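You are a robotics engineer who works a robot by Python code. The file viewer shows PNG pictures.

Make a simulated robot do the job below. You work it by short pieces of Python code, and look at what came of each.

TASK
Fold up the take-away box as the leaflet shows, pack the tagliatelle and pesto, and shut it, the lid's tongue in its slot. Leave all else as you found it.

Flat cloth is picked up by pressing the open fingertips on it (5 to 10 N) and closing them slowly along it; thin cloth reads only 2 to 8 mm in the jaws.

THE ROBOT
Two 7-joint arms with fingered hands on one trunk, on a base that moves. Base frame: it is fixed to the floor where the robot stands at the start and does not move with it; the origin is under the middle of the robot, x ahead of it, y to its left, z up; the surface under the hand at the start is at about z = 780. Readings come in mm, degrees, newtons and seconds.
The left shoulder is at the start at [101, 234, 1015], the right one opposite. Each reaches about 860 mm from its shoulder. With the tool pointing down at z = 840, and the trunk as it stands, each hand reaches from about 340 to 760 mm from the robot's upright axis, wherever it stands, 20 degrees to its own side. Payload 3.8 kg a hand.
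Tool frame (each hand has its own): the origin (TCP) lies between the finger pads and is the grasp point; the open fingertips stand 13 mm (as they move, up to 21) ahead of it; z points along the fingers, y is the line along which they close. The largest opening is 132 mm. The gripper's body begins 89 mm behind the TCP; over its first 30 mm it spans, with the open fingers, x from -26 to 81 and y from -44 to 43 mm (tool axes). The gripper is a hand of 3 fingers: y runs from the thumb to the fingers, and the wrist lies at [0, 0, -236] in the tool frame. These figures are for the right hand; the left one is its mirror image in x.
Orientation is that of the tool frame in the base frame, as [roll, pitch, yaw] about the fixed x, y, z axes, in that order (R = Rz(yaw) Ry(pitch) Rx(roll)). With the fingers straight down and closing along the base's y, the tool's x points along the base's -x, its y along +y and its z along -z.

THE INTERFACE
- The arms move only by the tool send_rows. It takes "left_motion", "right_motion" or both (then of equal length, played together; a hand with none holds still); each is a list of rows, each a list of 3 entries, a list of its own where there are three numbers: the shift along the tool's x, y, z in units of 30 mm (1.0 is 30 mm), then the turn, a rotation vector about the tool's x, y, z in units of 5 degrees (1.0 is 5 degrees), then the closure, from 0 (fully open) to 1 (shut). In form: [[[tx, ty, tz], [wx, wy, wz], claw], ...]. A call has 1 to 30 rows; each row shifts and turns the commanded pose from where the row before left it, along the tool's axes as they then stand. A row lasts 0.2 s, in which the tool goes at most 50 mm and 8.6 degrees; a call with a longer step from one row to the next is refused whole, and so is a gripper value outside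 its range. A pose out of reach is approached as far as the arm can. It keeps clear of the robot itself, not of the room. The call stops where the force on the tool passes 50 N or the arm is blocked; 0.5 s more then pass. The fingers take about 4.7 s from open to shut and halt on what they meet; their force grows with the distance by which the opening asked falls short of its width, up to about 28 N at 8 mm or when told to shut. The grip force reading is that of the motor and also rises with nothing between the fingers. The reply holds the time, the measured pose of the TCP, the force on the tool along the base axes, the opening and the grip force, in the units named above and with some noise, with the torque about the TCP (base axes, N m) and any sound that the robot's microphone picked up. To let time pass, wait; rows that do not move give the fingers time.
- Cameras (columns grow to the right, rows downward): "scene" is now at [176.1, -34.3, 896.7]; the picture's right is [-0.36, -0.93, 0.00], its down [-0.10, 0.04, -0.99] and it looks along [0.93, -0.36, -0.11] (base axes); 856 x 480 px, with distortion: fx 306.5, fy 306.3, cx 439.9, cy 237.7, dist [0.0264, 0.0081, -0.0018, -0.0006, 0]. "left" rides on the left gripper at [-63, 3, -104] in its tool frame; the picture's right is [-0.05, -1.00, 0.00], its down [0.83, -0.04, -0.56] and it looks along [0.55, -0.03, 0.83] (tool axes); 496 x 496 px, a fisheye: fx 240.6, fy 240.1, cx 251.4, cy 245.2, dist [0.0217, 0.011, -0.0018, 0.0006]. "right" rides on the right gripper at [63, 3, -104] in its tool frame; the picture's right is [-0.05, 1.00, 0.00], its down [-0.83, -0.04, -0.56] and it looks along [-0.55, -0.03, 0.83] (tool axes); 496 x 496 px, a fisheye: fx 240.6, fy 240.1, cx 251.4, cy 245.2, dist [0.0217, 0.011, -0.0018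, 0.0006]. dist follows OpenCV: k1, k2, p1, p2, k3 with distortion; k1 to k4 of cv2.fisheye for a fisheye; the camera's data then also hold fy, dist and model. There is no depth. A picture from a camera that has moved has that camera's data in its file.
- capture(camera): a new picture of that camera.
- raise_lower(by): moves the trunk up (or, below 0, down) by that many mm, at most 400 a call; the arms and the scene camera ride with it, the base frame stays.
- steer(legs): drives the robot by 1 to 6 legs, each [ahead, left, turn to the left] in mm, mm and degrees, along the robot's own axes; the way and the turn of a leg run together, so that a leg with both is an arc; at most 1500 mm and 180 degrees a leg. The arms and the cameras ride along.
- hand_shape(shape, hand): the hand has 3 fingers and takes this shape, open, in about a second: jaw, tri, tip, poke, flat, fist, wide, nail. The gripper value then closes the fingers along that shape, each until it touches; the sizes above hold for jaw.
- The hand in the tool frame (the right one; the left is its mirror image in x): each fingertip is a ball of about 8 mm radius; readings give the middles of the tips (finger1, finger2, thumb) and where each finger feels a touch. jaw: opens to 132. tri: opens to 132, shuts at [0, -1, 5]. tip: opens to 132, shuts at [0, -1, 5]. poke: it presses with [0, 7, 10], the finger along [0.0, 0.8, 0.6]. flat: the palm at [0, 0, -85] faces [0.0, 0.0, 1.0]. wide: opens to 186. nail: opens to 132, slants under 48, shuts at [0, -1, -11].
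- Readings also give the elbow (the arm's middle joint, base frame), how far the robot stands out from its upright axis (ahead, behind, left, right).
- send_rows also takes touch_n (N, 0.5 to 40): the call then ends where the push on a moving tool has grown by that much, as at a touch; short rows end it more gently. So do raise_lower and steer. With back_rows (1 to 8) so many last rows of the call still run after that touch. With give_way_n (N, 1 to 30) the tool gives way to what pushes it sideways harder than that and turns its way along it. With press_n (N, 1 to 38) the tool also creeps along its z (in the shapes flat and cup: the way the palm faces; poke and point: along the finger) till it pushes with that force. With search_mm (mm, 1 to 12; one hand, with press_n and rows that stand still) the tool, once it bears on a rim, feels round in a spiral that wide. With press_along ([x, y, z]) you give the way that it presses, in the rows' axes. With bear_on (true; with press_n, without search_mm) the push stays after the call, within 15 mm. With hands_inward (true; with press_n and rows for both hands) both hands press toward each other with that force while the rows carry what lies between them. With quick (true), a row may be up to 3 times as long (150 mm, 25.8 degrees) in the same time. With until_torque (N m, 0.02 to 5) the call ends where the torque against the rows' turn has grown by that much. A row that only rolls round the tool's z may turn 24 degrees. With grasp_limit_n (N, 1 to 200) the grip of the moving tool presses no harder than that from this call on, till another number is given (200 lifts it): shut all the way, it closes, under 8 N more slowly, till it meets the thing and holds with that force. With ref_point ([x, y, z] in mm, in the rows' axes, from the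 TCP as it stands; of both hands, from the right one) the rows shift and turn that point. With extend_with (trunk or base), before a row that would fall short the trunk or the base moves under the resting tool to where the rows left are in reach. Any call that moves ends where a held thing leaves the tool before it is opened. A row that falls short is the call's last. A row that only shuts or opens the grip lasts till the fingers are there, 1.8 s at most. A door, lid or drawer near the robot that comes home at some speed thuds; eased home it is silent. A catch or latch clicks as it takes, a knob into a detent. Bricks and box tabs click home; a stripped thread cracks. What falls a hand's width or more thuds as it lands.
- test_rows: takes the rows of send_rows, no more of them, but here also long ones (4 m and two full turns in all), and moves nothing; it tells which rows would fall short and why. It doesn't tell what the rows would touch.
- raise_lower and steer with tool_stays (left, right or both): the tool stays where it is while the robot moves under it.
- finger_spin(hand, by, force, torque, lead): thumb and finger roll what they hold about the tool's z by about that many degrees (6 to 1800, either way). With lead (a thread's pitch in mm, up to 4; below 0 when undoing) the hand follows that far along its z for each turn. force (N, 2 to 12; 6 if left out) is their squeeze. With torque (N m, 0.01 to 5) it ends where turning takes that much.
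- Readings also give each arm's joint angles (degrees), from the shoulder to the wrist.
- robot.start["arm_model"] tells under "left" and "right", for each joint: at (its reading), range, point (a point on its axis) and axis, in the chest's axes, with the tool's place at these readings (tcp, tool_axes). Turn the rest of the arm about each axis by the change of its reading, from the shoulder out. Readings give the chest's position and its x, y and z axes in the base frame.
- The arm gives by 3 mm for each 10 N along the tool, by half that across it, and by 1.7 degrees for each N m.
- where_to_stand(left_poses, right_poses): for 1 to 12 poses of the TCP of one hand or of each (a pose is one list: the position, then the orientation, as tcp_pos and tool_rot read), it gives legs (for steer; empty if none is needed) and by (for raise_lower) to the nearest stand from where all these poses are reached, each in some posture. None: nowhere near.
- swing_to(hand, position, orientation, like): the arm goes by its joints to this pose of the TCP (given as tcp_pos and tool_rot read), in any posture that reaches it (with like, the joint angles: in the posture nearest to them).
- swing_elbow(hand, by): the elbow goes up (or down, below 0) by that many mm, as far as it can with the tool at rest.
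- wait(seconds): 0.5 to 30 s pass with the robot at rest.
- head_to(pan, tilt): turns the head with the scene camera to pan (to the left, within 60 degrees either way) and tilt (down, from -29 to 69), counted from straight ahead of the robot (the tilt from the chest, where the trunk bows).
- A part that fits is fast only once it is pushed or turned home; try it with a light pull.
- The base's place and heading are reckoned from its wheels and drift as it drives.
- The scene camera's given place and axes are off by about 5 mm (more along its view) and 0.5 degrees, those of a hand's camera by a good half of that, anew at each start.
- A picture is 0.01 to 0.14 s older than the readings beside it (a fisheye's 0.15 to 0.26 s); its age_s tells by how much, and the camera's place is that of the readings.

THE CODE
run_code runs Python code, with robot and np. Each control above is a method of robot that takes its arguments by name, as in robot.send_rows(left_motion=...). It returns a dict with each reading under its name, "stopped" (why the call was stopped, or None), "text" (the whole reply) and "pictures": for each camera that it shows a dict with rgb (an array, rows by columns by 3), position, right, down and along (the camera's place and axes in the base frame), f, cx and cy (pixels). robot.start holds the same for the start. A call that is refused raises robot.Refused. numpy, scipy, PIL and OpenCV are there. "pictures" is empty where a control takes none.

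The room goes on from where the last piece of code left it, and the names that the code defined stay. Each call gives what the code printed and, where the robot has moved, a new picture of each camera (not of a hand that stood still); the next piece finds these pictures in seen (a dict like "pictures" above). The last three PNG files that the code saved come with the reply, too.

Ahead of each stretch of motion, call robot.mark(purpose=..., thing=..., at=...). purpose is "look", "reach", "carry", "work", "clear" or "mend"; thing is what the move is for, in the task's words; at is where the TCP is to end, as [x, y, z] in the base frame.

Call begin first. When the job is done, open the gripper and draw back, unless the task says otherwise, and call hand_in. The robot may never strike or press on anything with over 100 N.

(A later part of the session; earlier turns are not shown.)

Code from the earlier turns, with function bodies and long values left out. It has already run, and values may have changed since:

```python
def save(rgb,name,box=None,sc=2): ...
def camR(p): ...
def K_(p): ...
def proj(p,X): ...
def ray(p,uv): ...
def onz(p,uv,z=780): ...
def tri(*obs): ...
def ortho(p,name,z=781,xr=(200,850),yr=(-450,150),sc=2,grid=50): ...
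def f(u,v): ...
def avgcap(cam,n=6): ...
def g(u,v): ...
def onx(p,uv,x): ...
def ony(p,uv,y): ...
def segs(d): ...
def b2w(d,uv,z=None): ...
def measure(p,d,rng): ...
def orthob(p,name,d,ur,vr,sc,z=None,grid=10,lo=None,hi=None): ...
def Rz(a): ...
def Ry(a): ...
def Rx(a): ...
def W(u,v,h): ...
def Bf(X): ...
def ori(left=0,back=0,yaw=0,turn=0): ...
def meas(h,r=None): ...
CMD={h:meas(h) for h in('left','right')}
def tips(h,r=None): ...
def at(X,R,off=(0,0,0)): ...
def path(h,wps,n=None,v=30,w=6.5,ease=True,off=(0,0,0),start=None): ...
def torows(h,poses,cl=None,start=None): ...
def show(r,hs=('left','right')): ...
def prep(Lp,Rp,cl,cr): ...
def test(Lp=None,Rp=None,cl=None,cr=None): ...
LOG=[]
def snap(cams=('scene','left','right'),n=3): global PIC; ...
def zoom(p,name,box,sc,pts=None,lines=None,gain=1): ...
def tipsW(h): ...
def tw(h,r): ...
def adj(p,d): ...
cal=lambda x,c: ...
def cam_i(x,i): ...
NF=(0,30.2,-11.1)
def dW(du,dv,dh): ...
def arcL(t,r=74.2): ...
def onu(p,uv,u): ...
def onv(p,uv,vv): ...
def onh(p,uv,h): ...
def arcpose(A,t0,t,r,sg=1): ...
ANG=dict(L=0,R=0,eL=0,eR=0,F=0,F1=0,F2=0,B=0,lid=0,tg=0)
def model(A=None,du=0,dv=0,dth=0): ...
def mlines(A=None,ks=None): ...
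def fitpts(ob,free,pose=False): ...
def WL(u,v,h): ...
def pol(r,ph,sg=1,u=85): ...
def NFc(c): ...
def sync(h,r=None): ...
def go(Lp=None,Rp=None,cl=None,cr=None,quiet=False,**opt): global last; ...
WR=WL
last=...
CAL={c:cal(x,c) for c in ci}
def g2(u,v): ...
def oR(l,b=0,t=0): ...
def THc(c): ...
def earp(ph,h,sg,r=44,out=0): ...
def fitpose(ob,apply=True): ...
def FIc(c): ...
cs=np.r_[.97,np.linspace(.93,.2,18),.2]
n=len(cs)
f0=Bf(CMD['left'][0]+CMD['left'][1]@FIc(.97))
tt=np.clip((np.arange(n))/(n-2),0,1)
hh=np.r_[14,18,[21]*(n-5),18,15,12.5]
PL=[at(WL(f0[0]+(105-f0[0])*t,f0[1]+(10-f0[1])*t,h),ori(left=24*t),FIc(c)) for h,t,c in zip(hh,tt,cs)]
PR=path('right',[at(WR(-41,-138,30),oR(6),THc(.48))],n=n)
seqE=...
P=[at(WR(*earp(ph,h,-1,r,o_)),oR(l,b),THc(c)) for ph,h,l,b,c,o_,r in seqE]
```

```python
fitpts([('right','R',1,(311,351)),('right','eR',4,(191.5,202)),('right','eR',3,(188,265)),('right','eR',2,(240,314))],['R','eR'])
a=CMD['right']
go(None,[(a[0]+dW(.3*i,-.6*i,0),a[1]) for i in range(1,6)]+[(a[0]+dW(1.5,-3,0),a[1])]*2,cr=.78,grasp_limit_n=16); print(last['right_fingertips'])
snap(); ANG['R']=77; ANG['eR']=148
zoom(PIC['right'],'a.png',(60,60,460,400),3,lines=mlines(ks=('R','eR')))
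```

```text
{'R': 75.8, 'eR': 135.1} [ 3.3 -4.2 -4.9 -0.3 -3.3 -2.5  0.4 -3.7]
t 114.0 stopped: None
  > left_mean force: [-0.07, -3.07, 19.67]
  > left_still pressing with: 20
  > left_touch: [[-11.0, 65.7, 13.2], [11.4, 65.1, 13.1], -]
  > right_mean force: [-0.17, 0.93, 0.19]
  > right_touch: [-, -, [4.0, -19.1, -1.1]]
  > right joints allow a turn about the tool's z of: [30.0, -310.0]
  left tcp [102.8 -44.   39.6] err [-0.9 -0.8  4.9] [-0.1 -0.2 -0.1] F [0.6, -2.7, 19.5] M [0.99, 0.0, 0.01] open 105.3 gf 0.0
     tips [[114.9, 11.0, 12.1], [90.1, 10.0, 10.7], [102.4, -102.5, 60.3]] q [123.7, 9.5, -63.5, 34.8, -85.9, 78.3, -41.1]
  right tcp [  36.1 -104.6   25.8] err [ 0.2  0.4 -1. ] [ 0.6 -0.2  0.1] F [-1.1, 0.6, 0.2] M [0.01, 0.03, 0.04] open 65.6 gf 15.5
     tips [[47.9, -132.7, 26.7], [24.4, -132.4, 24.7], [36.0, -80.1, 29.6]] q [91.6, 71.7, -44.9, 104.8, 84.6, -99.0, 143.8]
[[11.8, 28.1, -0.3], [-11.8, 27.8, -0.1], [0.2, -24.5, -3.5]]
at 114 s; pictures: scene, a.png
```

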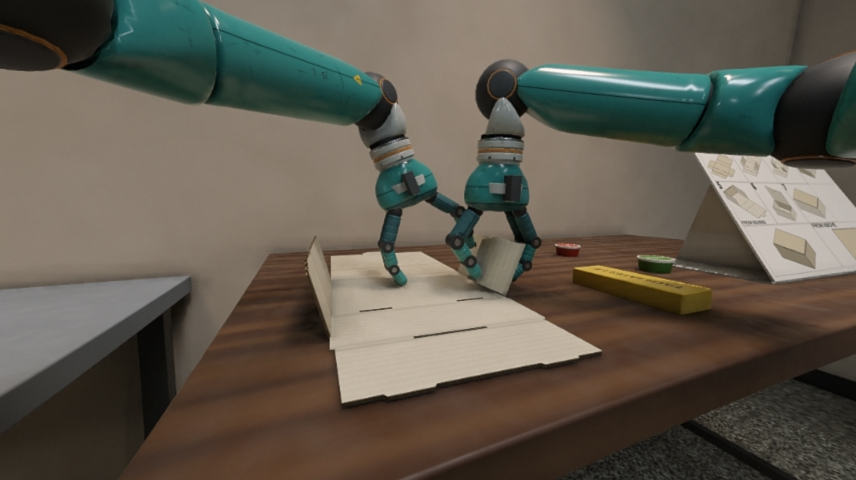

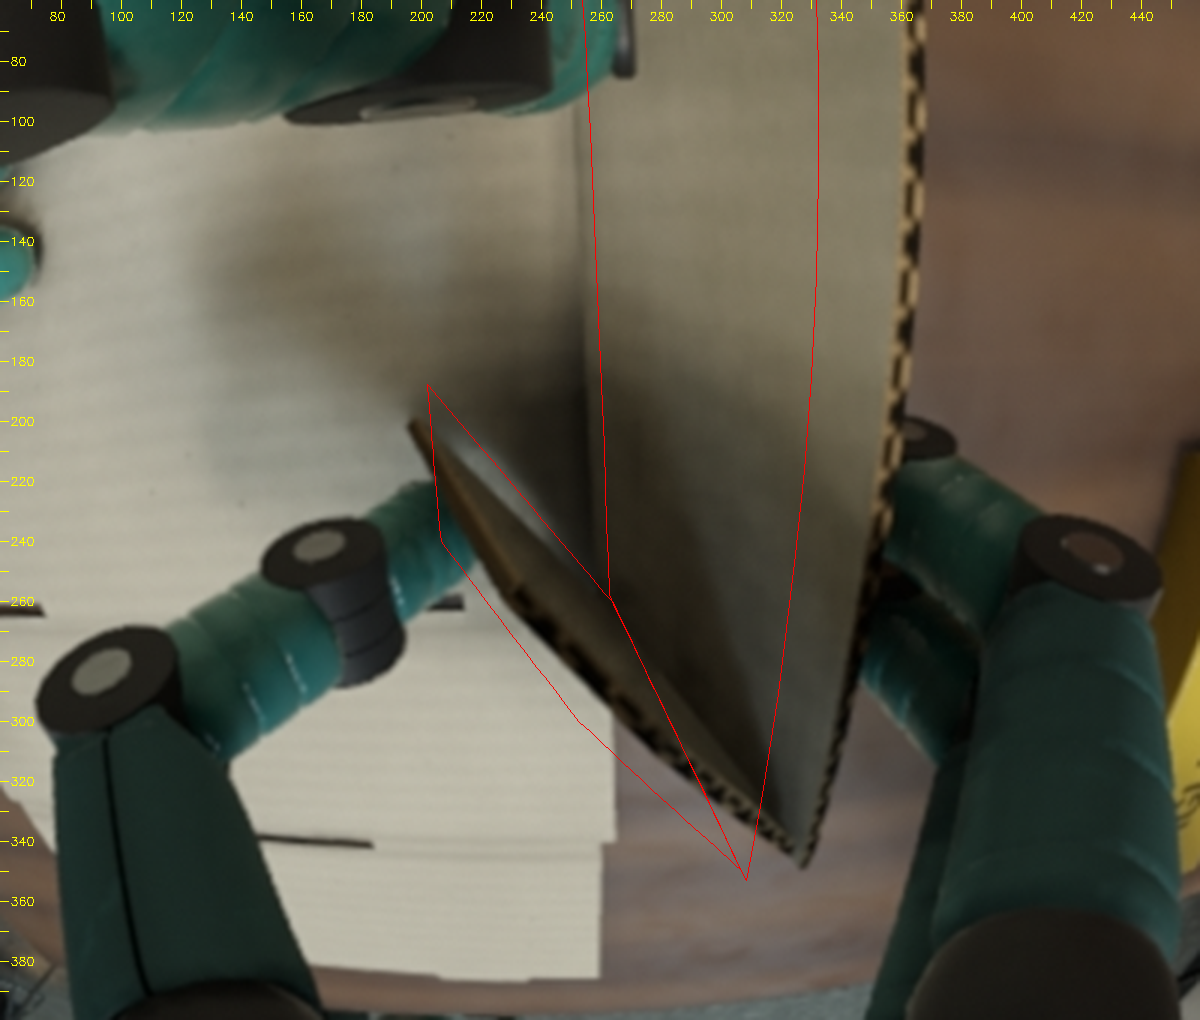

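```python
sync('left'); CMD['right']=meas('right')
def oL(l,b=0,t=0): return ori(left=l,back=b,turn=t)
PR1=path('right',[at(WR(30,-104,34),oR(0,4)),at(WR(18,-102,62),oR(0,3)),at(WR(22,-100,104),oR(3,0))],n=8)
PL1=path('left',[at(WL(103,-38,62),oL(21)),at(WL(98,-15,100),oL(10)),at(WL(80,45,116),oL(5))],n=8)
PR2=path('right',[at(WR(65,-45,116),oR(10)),at(WR(118,22,98),oR(19,-4)),at(WR(130,-11,32),oR(24,-6),FIc(.2)),at(WR(130,-10,14),oR(24,-6),FIc(.2))],n=14,start=PR1[-1])
PL2=path('left',[at(WL(25,150,112),oL(5)),at(WL(-25,150,92),oL(6),THc(.48)),at(WL(-41,147,55),oL(6),THc(.48)),at(WL(-41,143,32),oL(6),THc(.48))],n=14,start=PL1[-1])
robot.mark(purpose='reach',thing='take-away box: left ear and floor',at=PL2[-1][0].tolist())
test(PL1+PL2,PR1+PR2)
go(PL1+PL2,PR1+PR2,cl=[.2]*3+[.48],cr=[.46]*8+[.2],grasp_limit_n=200)
robot.mark(purpose='work',thing='take-away box: hold the floor and prop the left wall',at=PR2[-1][0].tolist())
go(None,[CMD['right']]*6,press_n=20,bear_on=True,press_along=(CMD['right'][1].T@[0,0,-1]).tolist())
snap(); ANG.update(L=75,R=78,eR=80)
zoom(PIC['scene'],'a.png',(240,150,620,370),4,gain=1.3,lines=mlines(ks=('L','eL','R','eR')))
zoom(PIC['right'],'b.png',(0,100,496,420),3,lines=mlines(ks=('L','eL','R','eR')))
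```

```text
every row is in reach
left fingertips at the last pose, as now bent (base frame): [[483.0, 103.0, 790.0], [459.0, 103.0, 790.0], [469.0, -19.0, 806.0]]
right fingertips at the last pose, as now bent (base frame): [[650.0, -130.0, 810.0], [626.0, -130.0, 812.0], [642.0, -83.0, 835.0]]
t 119.6 stopped: None
  > right_touch: [[16.0, 63.7, 13.4], -, -]
  > left joints allow a turn about the tool's z of: [160.0, -180.0]
  > right joints allow a turn about the tool's z of: [40.0, -300.0]
  left tcp [-39.  186.   23.7] err [ 2.  -0.3 -6.6] [-0.9  0.5  0.4] F [0.6, 0.9, -0.3] M [0.0, 0.01, -0.01] open 68.9 gf 0.1
     tips [[-27.3, 227.1, 15.2], [-50.7, 227.5, 16.0], [-39.5, 142.6, 26.9]] q [110.1, 52.3, -64.4, 109.3, -88.0, 89.8, -9.4]
  right tcp [132.5  41.7  43. ] err [-0.5 -2.1  1.1] [-0.3  0.  -0.1] F [0.6, -0.1, 3.7] M [-0.21, -0.05, 0.02] open 104.9 gf 0.0
     tips [[141.9, -11.3, 12.9], [116.9, -12.5, 15.3], [134.8, 100.4, 64.2]] q [105.4, 47.4, -49.2, 62.3, 96.6, -93.0, 130.6]
t 121.3 stopped: None
  > left_mean force: [-0.13, 0.0, 0.01]
  > right_mean force: [-2.04, -1.32, 16.93]
  > right_still pressing with: 20
  > right_touch: [[16.3, 63.0, 14.3], -, -]
  > right joints allow a turn about the tool's z of: [40.0, -300.0]
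  left tcp [-40.5 186.5  24.2] err [ 0.5  0.2 -6.1] [-1.   0.4  0.4] F [0.4, -0.2, 0.3] M [-0.01, -0.01, 0.0] open 68.9 gf 0.2
     tips [[-28.7, 227.6, 15.7], [-52.1, 228.0, 16.5], [-40.9, 143.2, 27.5]] q [110.1, 52.3, -64.4, 109.3, -88.0, 89.8, -9.4]
  right tcp [133.1  41.9  41.8] err [-0.1 -1.4  6. ] [0. 0. 0.] F [-2.6, -1.4, 21.4] M [-1.15, -0.1, -0.18] open 105.4 gf 0.1
     tips [[141.7, -10.5, 13.2], [117.5, -12.8, 15.1], [135.6, 101.1, 61.7]] q [105.6, 47.2, -49.7, 62.6, 95.5, -93.0, 131.4]
at 121 s; pictures: scene, right, left, a.png, b.png
```

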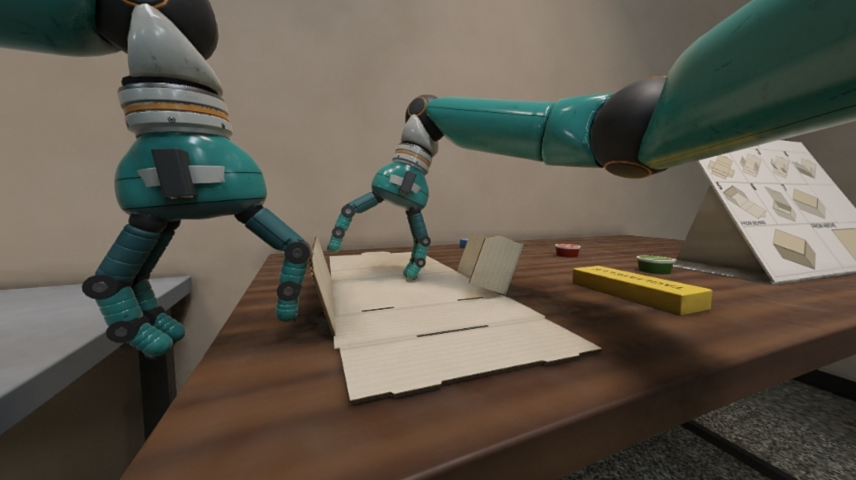

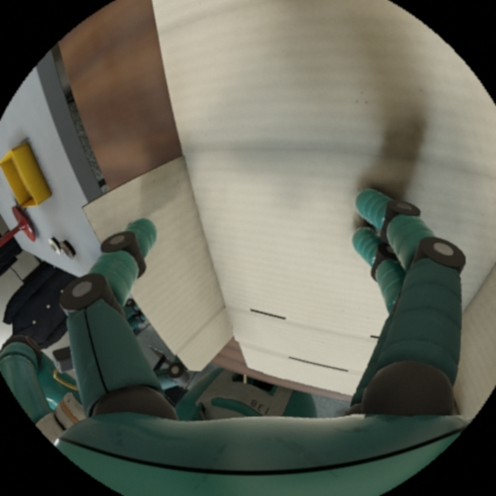

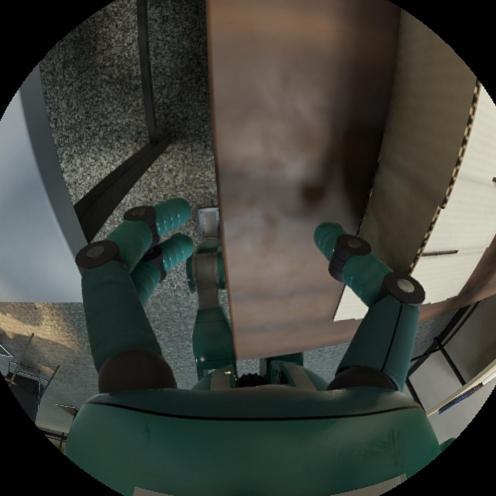

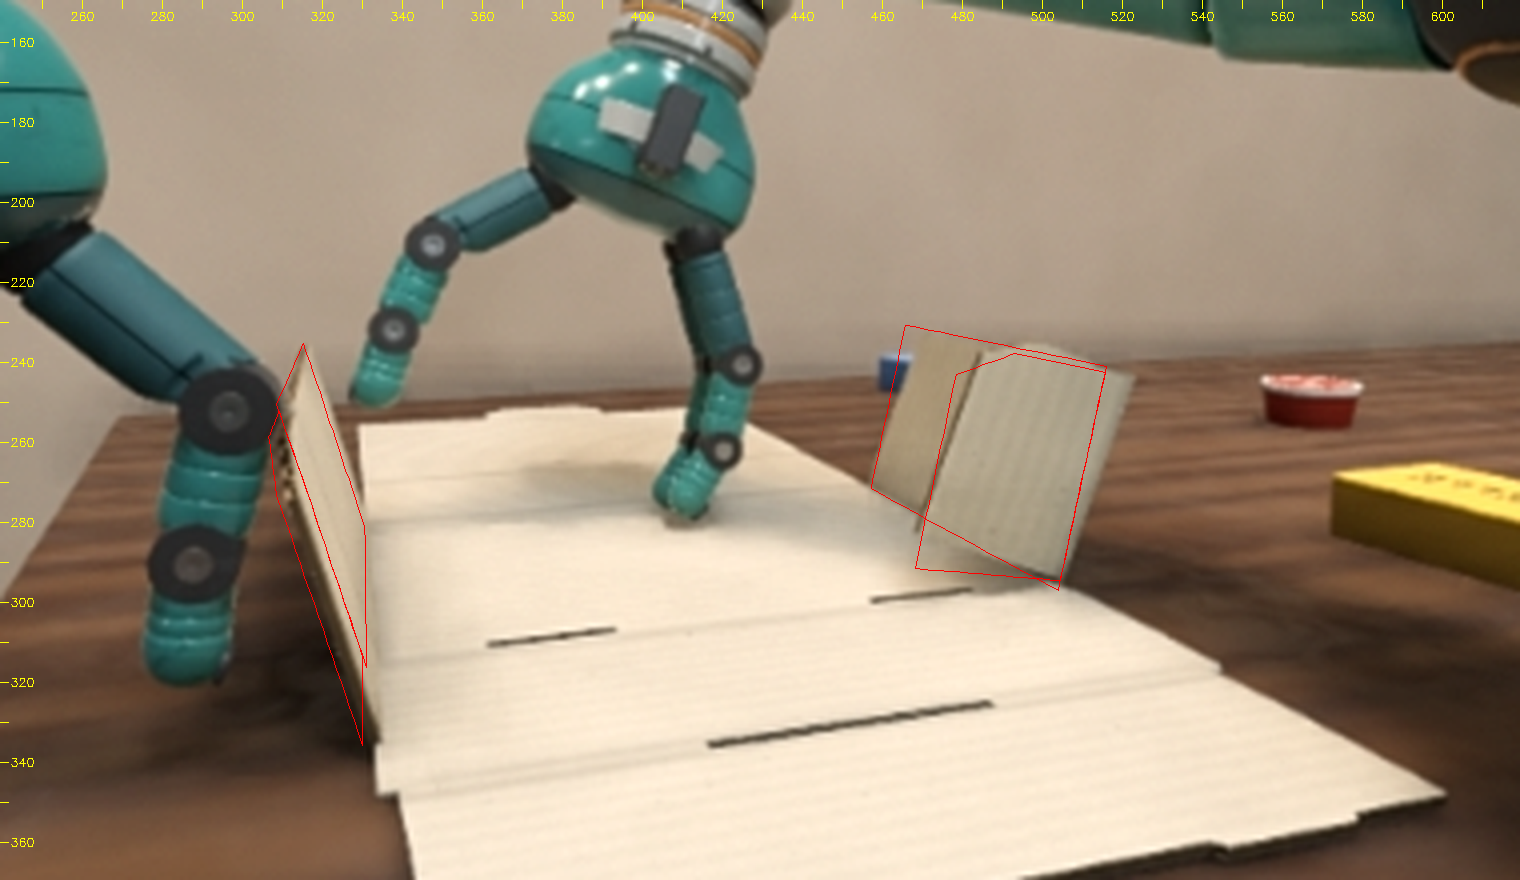

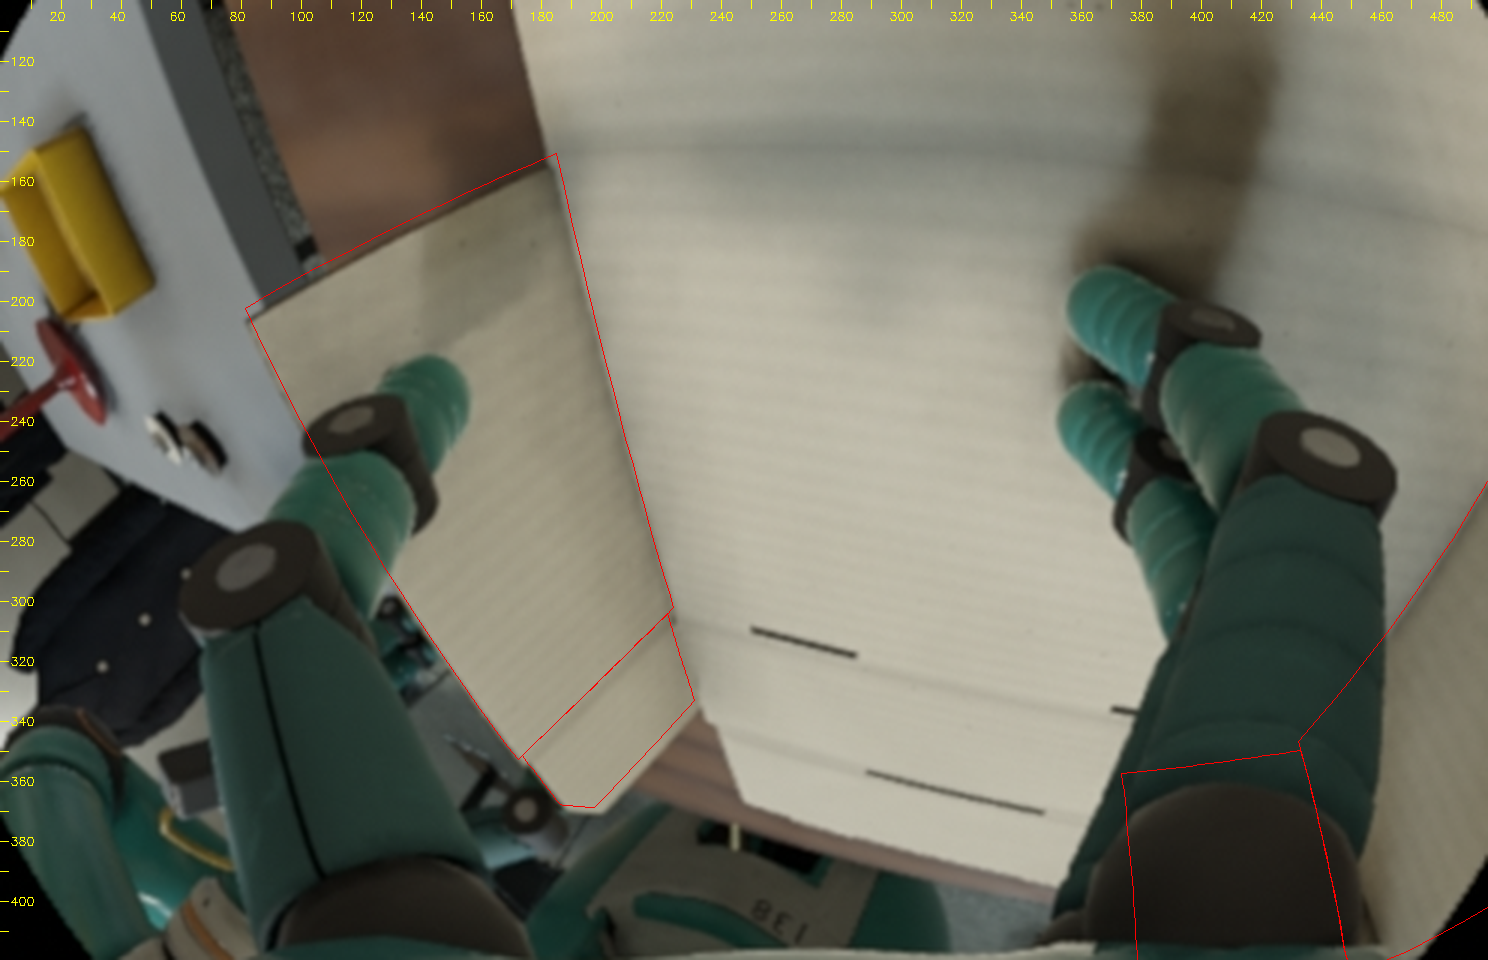

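```python
zoom(PIC['scene'],'a.png',(440,215,560,315),10,gain=1.5)
zoom(PIC['scene'],'b.png',(300,290,620,420),4.5,gain=1.3)
fitpose([('scene',(-154.5,101.2,2.4),(349.3,401)),('scene',(-154.5,-101.2,2.4),(601,348.3)),('scene',(-78,36.7,2.4),(416,335.7)),('scene',(-78,-36.7,2.4),(487.7,325.3)),
 ('scene',(6.8,77.3,2.4),(361.3,310.7)),('scene',(6.8,40.3,2.4),(393.5,307)),('scene',(6.8,-40.3,2.4),(457,299.7)),('scene',(6.8,-77.3,2.4),(482.5,296.8)),('scene',(401.5,107,2.4),(329.3,256))])
ANG.update(R=70,eR=100)
fitpts([('scene','R',2,(469.5,231.5)),('scene','R',1,(522,243)),('scene','eR',3,(484.3,237.5)),('scene','eR',4,(468.3,282.8)),('scene','eR',2,(496,235.3)),('scene','L',2,(315.5,235.7))],['L','R','eR'])
```

```text
shift [ 2.84 -2.48  0.74] res [ 0.   0.3 -0.1  0.9  0.6 -0.4 -0.5 -0.5 -0.1 -0.4  0.2 -0.4 -0.2 -0.2  0.3 -0.2 -0.3 -0.3]
{'x0': 508.1983291531128, 'y0': -147.3764220512522, 'th': -0.5942601136196897, 'z': 782.4}
{'L': 74.7, 'R': 70.7, 'eR': 86.9} [ 0.2  0.4 -0.3 -0.7 -1.3  0.1 -0.5  0.5  2.2 -0.3 -0.1 -0.4]
at 121 s; pictures: a.png, b.png
```

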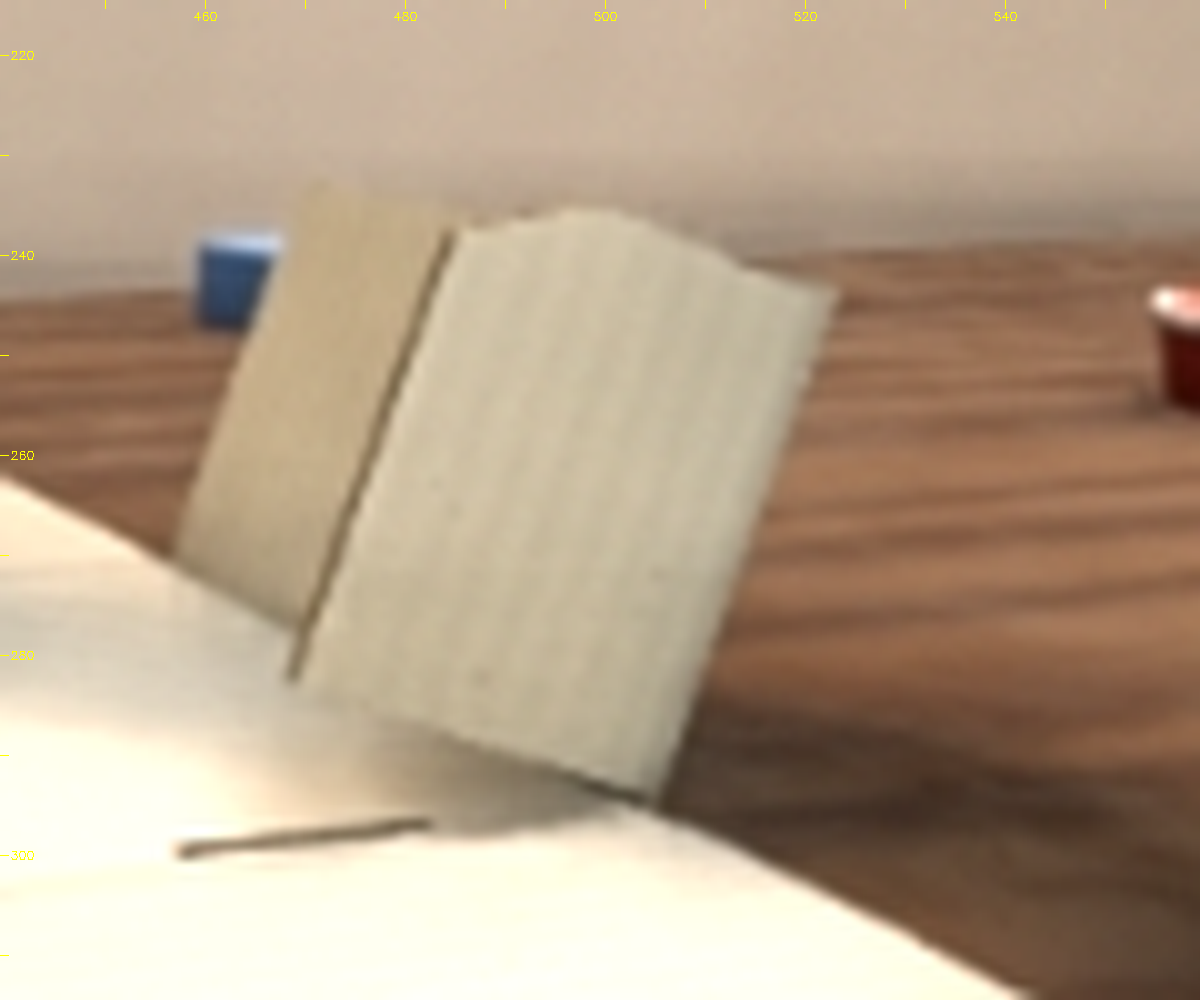

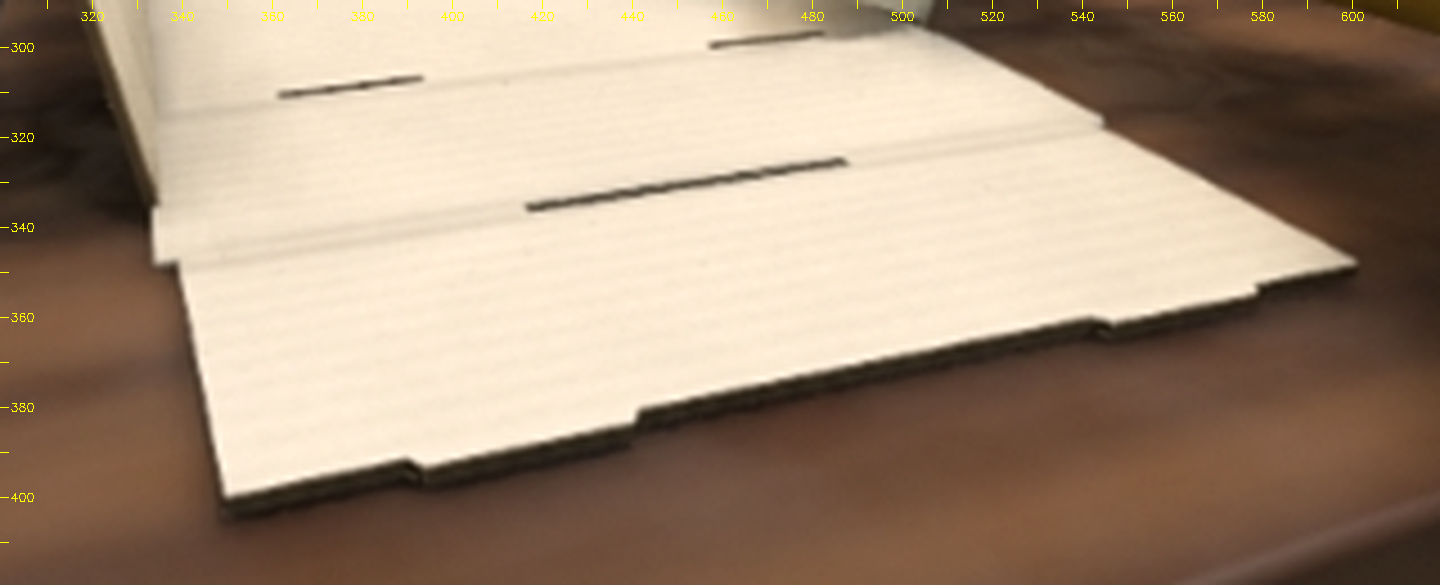

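```python
ANG.update(L=74.7,R=70.7,eR=87)
def THc(c): return np.array((0,-np.interp(c,[0,.2,.48,.55,.67,.97],[75,62,41.8,38.2,31.2,10.8]),np.interp(c,[.44,.48,.55,.65],[4,1.5,-3.7,-12])))
def FIc(c): return np.array((0,(74.3-66*c),np.interp(c,[.44,.48,.55,.65],[5,3,-3,-11.1])))
CMD['left']=meas('left'); print(tips('right'))
seqE=[(-33,29,6,0,.48,2,51),(-24,30,6,0,.48,2,48),(-12,30,5,0,.48,2,46),(2,30,5,0,.48,2,45),(18,31,4,1,.48,2,45),(34,32,3,3,.48,2,45),(50,34,2,4,.52,2,45),(65,37,1,5,.60,2,44),(76,39,0,5,.68,1,44)]
P=[at(WL(*earp(ph,h,1,r,o_)),oL(l,b),THc(c)) for ph,h,l,b,c,o_,r in seqE]
robot.mark(purpose='work',thing='take-away box: fold in the left ear',at=WL(28,95,28).tolist())
r=go(P,cl=[q[4] for q in seqE],touch_n=11)
if not r['stopped']:
    seqE=[(84,40,0,5,.69,1,44),(95,40,0,5,.70,1,44),(106,40,0,4,.72,1,44),(115,40,0,4,.745,1,44),(122,40,0,4,.77,1,44),(125,40,0,4,.775,1,44)]
    P=[at(WL(*earp(ph,h,1,r,o_)),oL(l,b),THc(c)) for ph,h,l,b,c,o_,r in seqE]
    go(P+[P[-1]]*3,cl=[q[4] for q in seqE]); print(last['left_fingertips'])
snap(); ANG['L']=88; ANG['eL']=138
zoom(PIC['left'],'a.png',(40,60,440,400),3,lines=mlines(ks=('L','eL')))
```

```text
[[138.78  -9.8   13.21]
 [114.5  -11.78  15.15]
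 [134.06 101.84  61.67]]
t 126.8 stopped: None
  > left_touch: [[-11.7, 21.9, -12.2], -, [-7.3, -33.7, -12.5]]
  > right_still pressing with: 20
  > right_touch: [[16.1, 65.4, 13.4], -, -]
  > left joints allow a turn about the tool's z of: [160.0, -180.0]
  left tcp [-5.7 95.3 23.4] err [ 0.9 -0.3 -2.4] [-0.2 -0.1 -0.2] F [-1.1, 1.2, 1.3] M [0.03, -0.03, -0.04] open 41.1 gf 4.7
     tips [[4.9, 124.3, 35.2], [-18.5, 123.3, 33.8], [-7.0, 65.5, 34.7]] q [119.0, 32.5, -70.6, 90.9, -95.0, 93.6, -6.8]
  right tcp [130.1  44.4  40.9] err [-0.9  0.3  5.1] [0.2 0.1 0.3] F [-2.3, 2.0, 20.1] M [-1.04, -0.13, -0.08] open 105.7 gf 0.1
     tips [[138.4, -10.2, 11.9], [114.0, -10.1, 14.1], [133.1, 103.5, 61.0]] q [105.6, 47.1, -49.7, 62.7, 95.6, -92.8, 131.2]
t 129.1 stopped: None
  > left_mean force: [-2.7, 3.69, 0.44]
  > left_touch: [[-12.9, 14.2, -12.2], [11.3, 14.2, -11.9], [-5.6, -13.9, -4.3]]
  > right_mean force: [-1.54, -0.3, 20.64]
  > right_still pressing with: 20
  > right_touch: [[15.6, 64.3, 12.9], -, [-4.2, -68.1, 13.2]]
  > left joints allow a turn about the tool's z of: [150.0, -190.0]
  left tcp [29.2 97.3 25.6] err [ 0.1  1.5 -1.2] [-0.4  0.1 -0.2] F [-2.2, 3.7, 1.0] M [-0.06, -0.01, 0.01] open 23.7 gf 1.3
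     tips [[40.6, 118.3, 36.4], [15.8, 117.4, 36.1], [29.0, 77.6, 37.9]] q [119.6, 31.0, -70.4, 81.1, -94.4, 93.3, -14.8]
  right tcp [131.7  44.3  42.1] err [0.7 0.2 6.3] [0.3 0.1 0.3] F [-0.2, -0.2, 18.7] M [-0.87, -0.12, -0.05] open 105.1 gf 0.0
     tips [[140.3, -9.2, 13.1], [115.6, -10.1, 15.2], [134.7, 103.4, 62.3]] q [105.5, 47.3, -49.6, 62.8, 95.6, -92.8, 131.1]
[[-12.0, 21.0, -10.2], [12.7, 20.0, -11.5], [-0.7, -19.8, -12.1]]
at 129 s; pictures: scene, left, a.png
```

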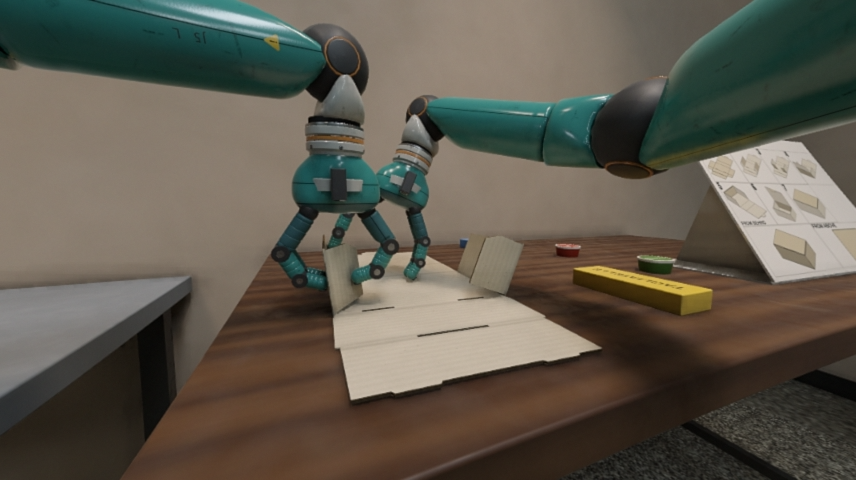

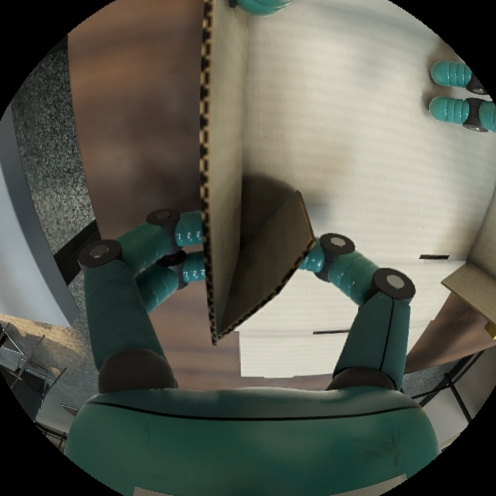

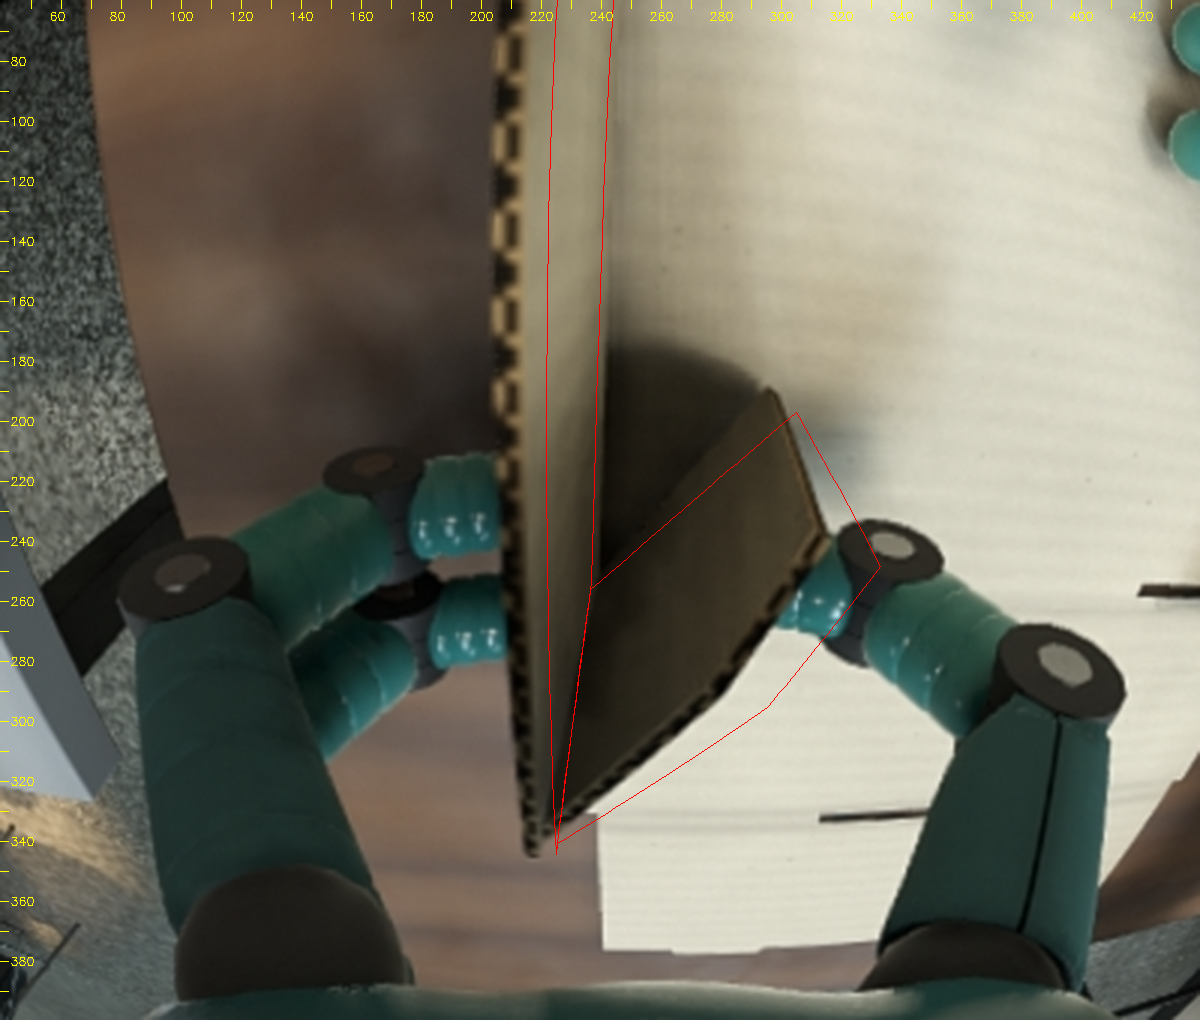

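```python
for i,(r,raw) in enumerate(LOG): print(i,r['time'],end='; ')
print()
def toolpt(i,h,uv,xt):
    r,raw=LOG[i]; p=adj(raw['scene'],CAL['scene']); P_,R=meas(h,r); c=R.T@(p['position']-P_); v=R.T@ray(p,uv); return (c+v*(xt-c[0])/v[0]).round(1)
i=[k for k,(r,_) in enumerate(LOG) if abs(r['time']-98.5)<.2][0]
print('fingers c=.2',toolpt(i,'left',(387.3,247.5),24),toolpt(i,'left',(393.7,270.7),22),toolpt(i,'left',(401,281.5),12),toolpt(i,'left',(393,214),12))
print('thumb c=.2',toolpt(i,'left',(459,212.5),13),toolpt(i,'left',(467,232.5),11),toolpt(i,'left',(469.5,244.5),0),toolpt(i,'left',(430,197),0))
def oF(b,t=0): return ori(back=b,yaw=90+t)
CMDs=dict(CMD); sync('right')
PL=path('left',[at(WL(8,63,38),oL(0,3),THc(.7)),at(WL(-25,60,36),oL(0,3),THc(.67)),at(WL(-90,62,26),ori(back=10,yaw=45)),at(WL(-164,21,16),oF(17),NF),at(WL(-165,20,10.5),oF(17),NF)],n=22)
PR=path('right',[at(WR(130,35,75),oR(20,-5)),at(WR(130,-20,104),oR(6,-3)),at(WR(130,-92,100),oR(-2,-2)),at(WR(130,-90,60),oR(-4,-2)),at(WR(130,-74,26),oR(-4,-2))],n=22)
test(PL,PR); CMD.update(CMDs)
```

```text
0 4.6; 1 6.3; 2 11.2; 3 13.5; 4 19.9; 5 22.6; 6 24.7; 7 33.8; 8 38.3; 9 40.8; 10 42.9; 11 46.8; 12 49.0; 13 58.9; 14 65.7; 15 73.5; 16 76.3; 17 84.0; 18 88.4; 19 90.7; 20 92.6; 21 98.5; 22 102.6; 23 105.3; 24 114.0; 25 121.3; 26 129.1; 
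fingers c=.2 [ 24.   59.6 -50.5] [ 22.   64.3 -16.3] [12.  60.2  5.9] [ 12.   32.1 -88.3]
thumb c=.2 [ 13.  -60.8 -51.2] [ 11.  -62.4 -17. ] [  0.  -63.5   5.6] [  0.  -31.1 -88.4]
every row is in reach
left fingertips at the last pose, as now bent (base frame): [[353.0, -113.0, 790.0], [352.0, -137.0, 790.0], [392.0, -125.0, 804.0]]
right fingertips at the last pose, as now bent (base frame): [[647.0, -285.0, 794.0], [623.0, -286.0, 795.0], [636.0, -163.0, 788.0]]
at 129 s; pictures: scene
```

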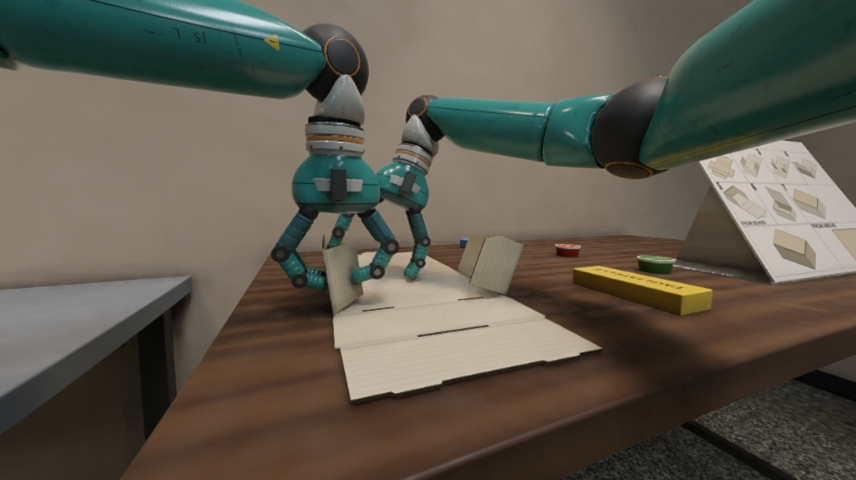

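```python
def syncp(h,k=.42):
    p,R=meas(h); F=np.array(last.get(h+'_mean force') or last[h+'_force'],float); CMD[h]=(p-np.array([.15,.15,k])*F,R)
syncp('right')
PR=path('right',[at(WR(133,28,68),oR(19,-5)),at(WR(132,-25,100),oR(5,-4)),at(WR(131,-92,96),oR(-5,-3)),at(WR(130,-97,60),oR(-8,-3)),at(WR(130,-88,37),oR(-9,-3)),at(WR(130,-66,32),oR(-9,-3))],n=17)
robot.mark(purpose='work',thing='take-away box: hold the floor and the right wall upright',at=PR[-1][0].tolist())
go(None,PR)
go(None,[CMD['right']]*6,press_n=24,bear_on=True,press_along=(CMD['right'][1].T@[0,0,-1]).tolist())
snap(); ANG.update(L=85,eL=143,R=90,eR=87)
zoom(PIC['scene'],'a.png',(300,150,620,420),4.5,gain=1.3,lines=mlines(ks=('L','eL','R','eR','F2')))
```

```text
t 133.3 stopped: None
  > left_touch: [[-12.0, 14.0, -12.8], [11.2, 12.7, -11.3], [-4.9, -15.0, -2.7]]
  > right_touch: [[12.1, 52.7, -46.1], -, [4.9, -68.2, 12.8]]
  > right joints allow a turn about the tool's z of: [40.0, -300.0]
  left tcp [32.4 96.2 24. ] err [ 3.3  0.4 -2.8] [-0.3  0.  -0.2] F [0.2, 0.9, 0.9] M [-0.02, -0.02, -0.01] open 25.0 gf 1.0
     tips [[43.7, 117.2, 34.9], [19.0, 116.3, 34.5], [31.6, 75.4, 35.7]] q [119.5, 30.8, -70.5, 80.9, -94.4, 93.2, -14.9]
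  right tcp [128.6 -67.1  25. ] err [-1.4 -1.1 -5.8] [1.3 0.4 0. ] F [0.9, -1.5, 1.6] M [0.04, -0.03, 0.0] open 106.4 gf 0.1
     tips [[140.3, -128.0, 27.7], [116.4, -128.6, 29.1], [127.7, -5.9, 12.6]] q [112.0, 50.9, -65.0, 65.8, 82.5, -103.3, 129.1]
t 135.0 stopped: None
  > left_mean force: [0.45, 0.37, 0.07]
  > left_touch: [[-11.9, 13.5, -12.1], [10.6, 13.4, -12.1], [-5.3, -15.3, -2.6]]
  > right_mean force: [-1.88, -4.1, 18.82]
  > right_still pressing with: 24
  > right_touch: [[12.2, 48.5, -50.4], -, [5.5, -66.9, 12.5]]
  > right joints allow a turn about the tool's z of: [40.0, -300.0]
  left tcp [30.2 96.6 26.1] err [ 1.1  0.8 -0.7] [-0.2  0.1 -0.2] F [-0.2, -0.3, 0.4] M [-0.01, 0.02, 0.0] open 25.0 gf 0.5
     tips [[41.6, 117.6, 37.0], [16.8, 116.7, 36.6], [29.4, 75.7, 37.8]] q [119.5, 30.8, -70.5, 80.9, -94.4, 93.2, -14.9]
  right tcp [129.3 -66.2  21.7] err [-0.3 -0.7  6.6] [0. 0. 0.] F [-2.8, -6.8, 22.4] M [1.27, -0.04, 0.14] open 105.1 gf 0.0
     tips [[142.6, -127.1, 20.9], [116.8, -126.7, 22.0], [127.8, -5.9, 11.8]] q [110.8, 51.7, -63.6, 66.3, 83.1, -101.8, 128.5]
at 135 s; pictures: scene, right, a.png
```

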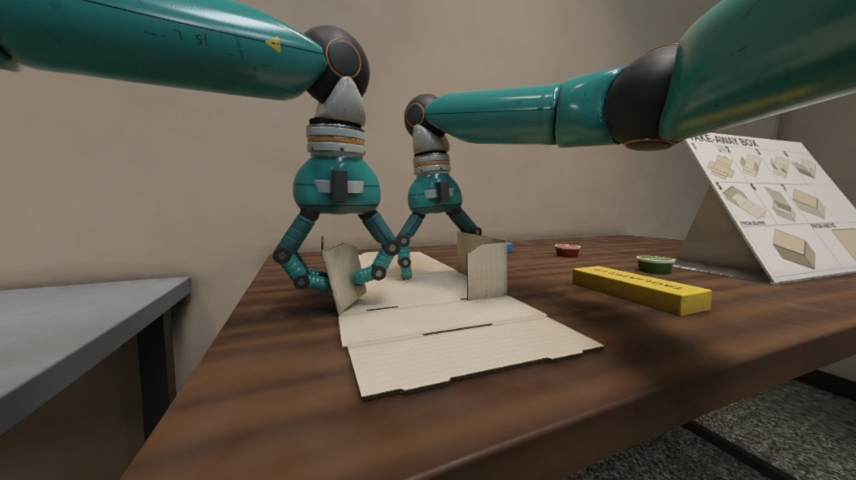

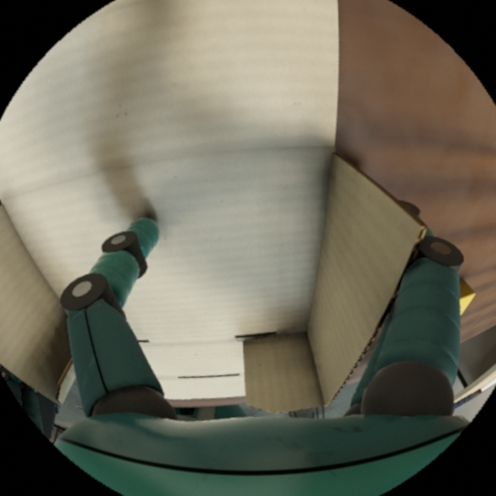

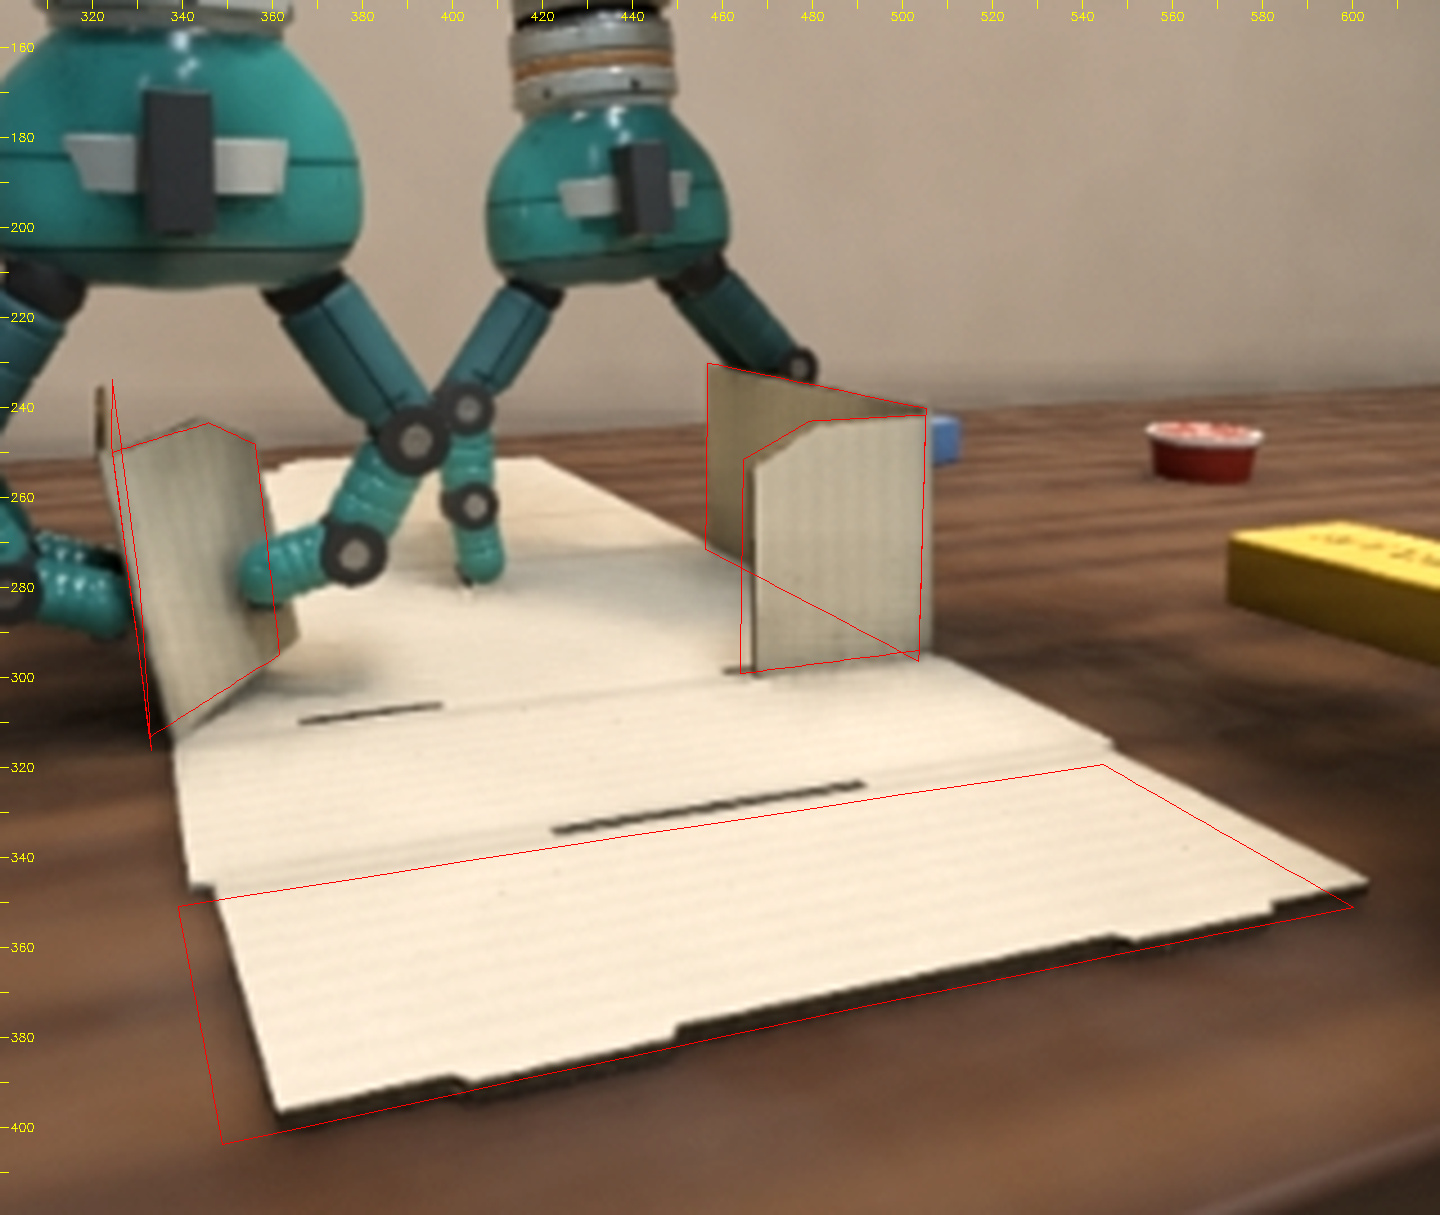

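```python
fitpose([('scene',(-154.5,101.2,2.4),(361,396.7)),('scene',(-154.5,-101.2,2.4),(603.5,345)),('scene',(-78,36.7,2.4),(421.8,334.3)),('scene',(-78,-36.7,2.4),(491.8,323.6)),
 ('scene',(6.8,77.3,2.4),(365.8,310)),('scene',(6.8,40.3,2.4),(397.8,306.2)),('scene',(6.8,-40.3,2.4),(460,298.7)),('scene',(401.5,-107,2.4),(419.7,251.3))])
CMD['left']=meas('left'); print(tips('left'))
PL=path('left',[at(WL(22,117,37),oL(0,3),FIc(.73)),at(WL(4,117,38),oL(0,3),FIc(.67)),at(WL(-28,119,38),oL(0,4),NF),at(WL(-92,64,26),ori(back=10,yaw=45)),at(WL(-164,24,18),oF(16,-3),NF),at(WL(-165,23,10.5),oF(17),NF)],n=22)
robot.mark(purpose='reach',thing='take-away box: front flap',at=PL[-1][0].tolist())
go(PL,cl=.67)
snap(); ANG.update(L=78,eL=85,R=91,eR=87)
zoom(PIC['scene'],'a.png',(280,150,620,440),4,gain=1.3,lines=mlines(ks=('L','eL','R','eR','F2')))
zoom(PIC['left'],'b.png',(0,60,496,420),3,tipsW('left'),lines=mlines(ks=('L','eL','F2')))
```

```text
shift [ 3.31 -6.29  0.49] res [ 0.1  0.5 -0.3  1.4  0.7 -0.7 -0.7 -0.4  0.4 -0.5  0.2 -0.4 -0.2 -0.  -0.3 -0.2]
{'x0': 511.4414971923723, 'y0': -153.69879607160334, 'th': -0.10420531506630493, 'z': 782.4}
[[ 39.31 123.55  37.02]
 [ 14.57 122.85  36.64]
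 [ 26.82  81.8   37.75]]
t 139.8 stopped: None
  > right_still pressing with: 24
  > right_touch: [[11.5, 49.1, -51.2], -, [4.9, -67.6, 11.9]]
  > left joints allow a turn about the tool's z of: [290.0, -60.0]
  left tcp [-134.    22.3    6.1] err [-1.1 -0.7 -1.4] [-0.   0.  -0.1] F [0.4, -0.2, -0.3] M [0.0, 0.0, 0.01] open 42.4 gf 0.1
     tips [[-166.1, 34.6, 7.0], [-164.2, 9.9, 8.2], [-107.3, 22.1, 26.4]] q [122.2, 16.4, -75.1, 106.2, -106.4, 98.1, 114.5]
  right tcp [125.5 -62.5  21.8] err [-0.3 -2.2  6.7] [0.  0.1 0. ] F [-3.0, -7.8, 23.5] M [1.36, -0.09, 0.17] open 105.2 gf 0.1
     tips [[137.4, -123.9, 21.3], [112.5, -122.9, 22.1], [124.9, -1.5, 12.2]] q [110.8, 51.9, -63.5, 66.3, 83.1, -101.8, 128.3]
at 140 s; pictures: scene, left, a.png, b.png
```

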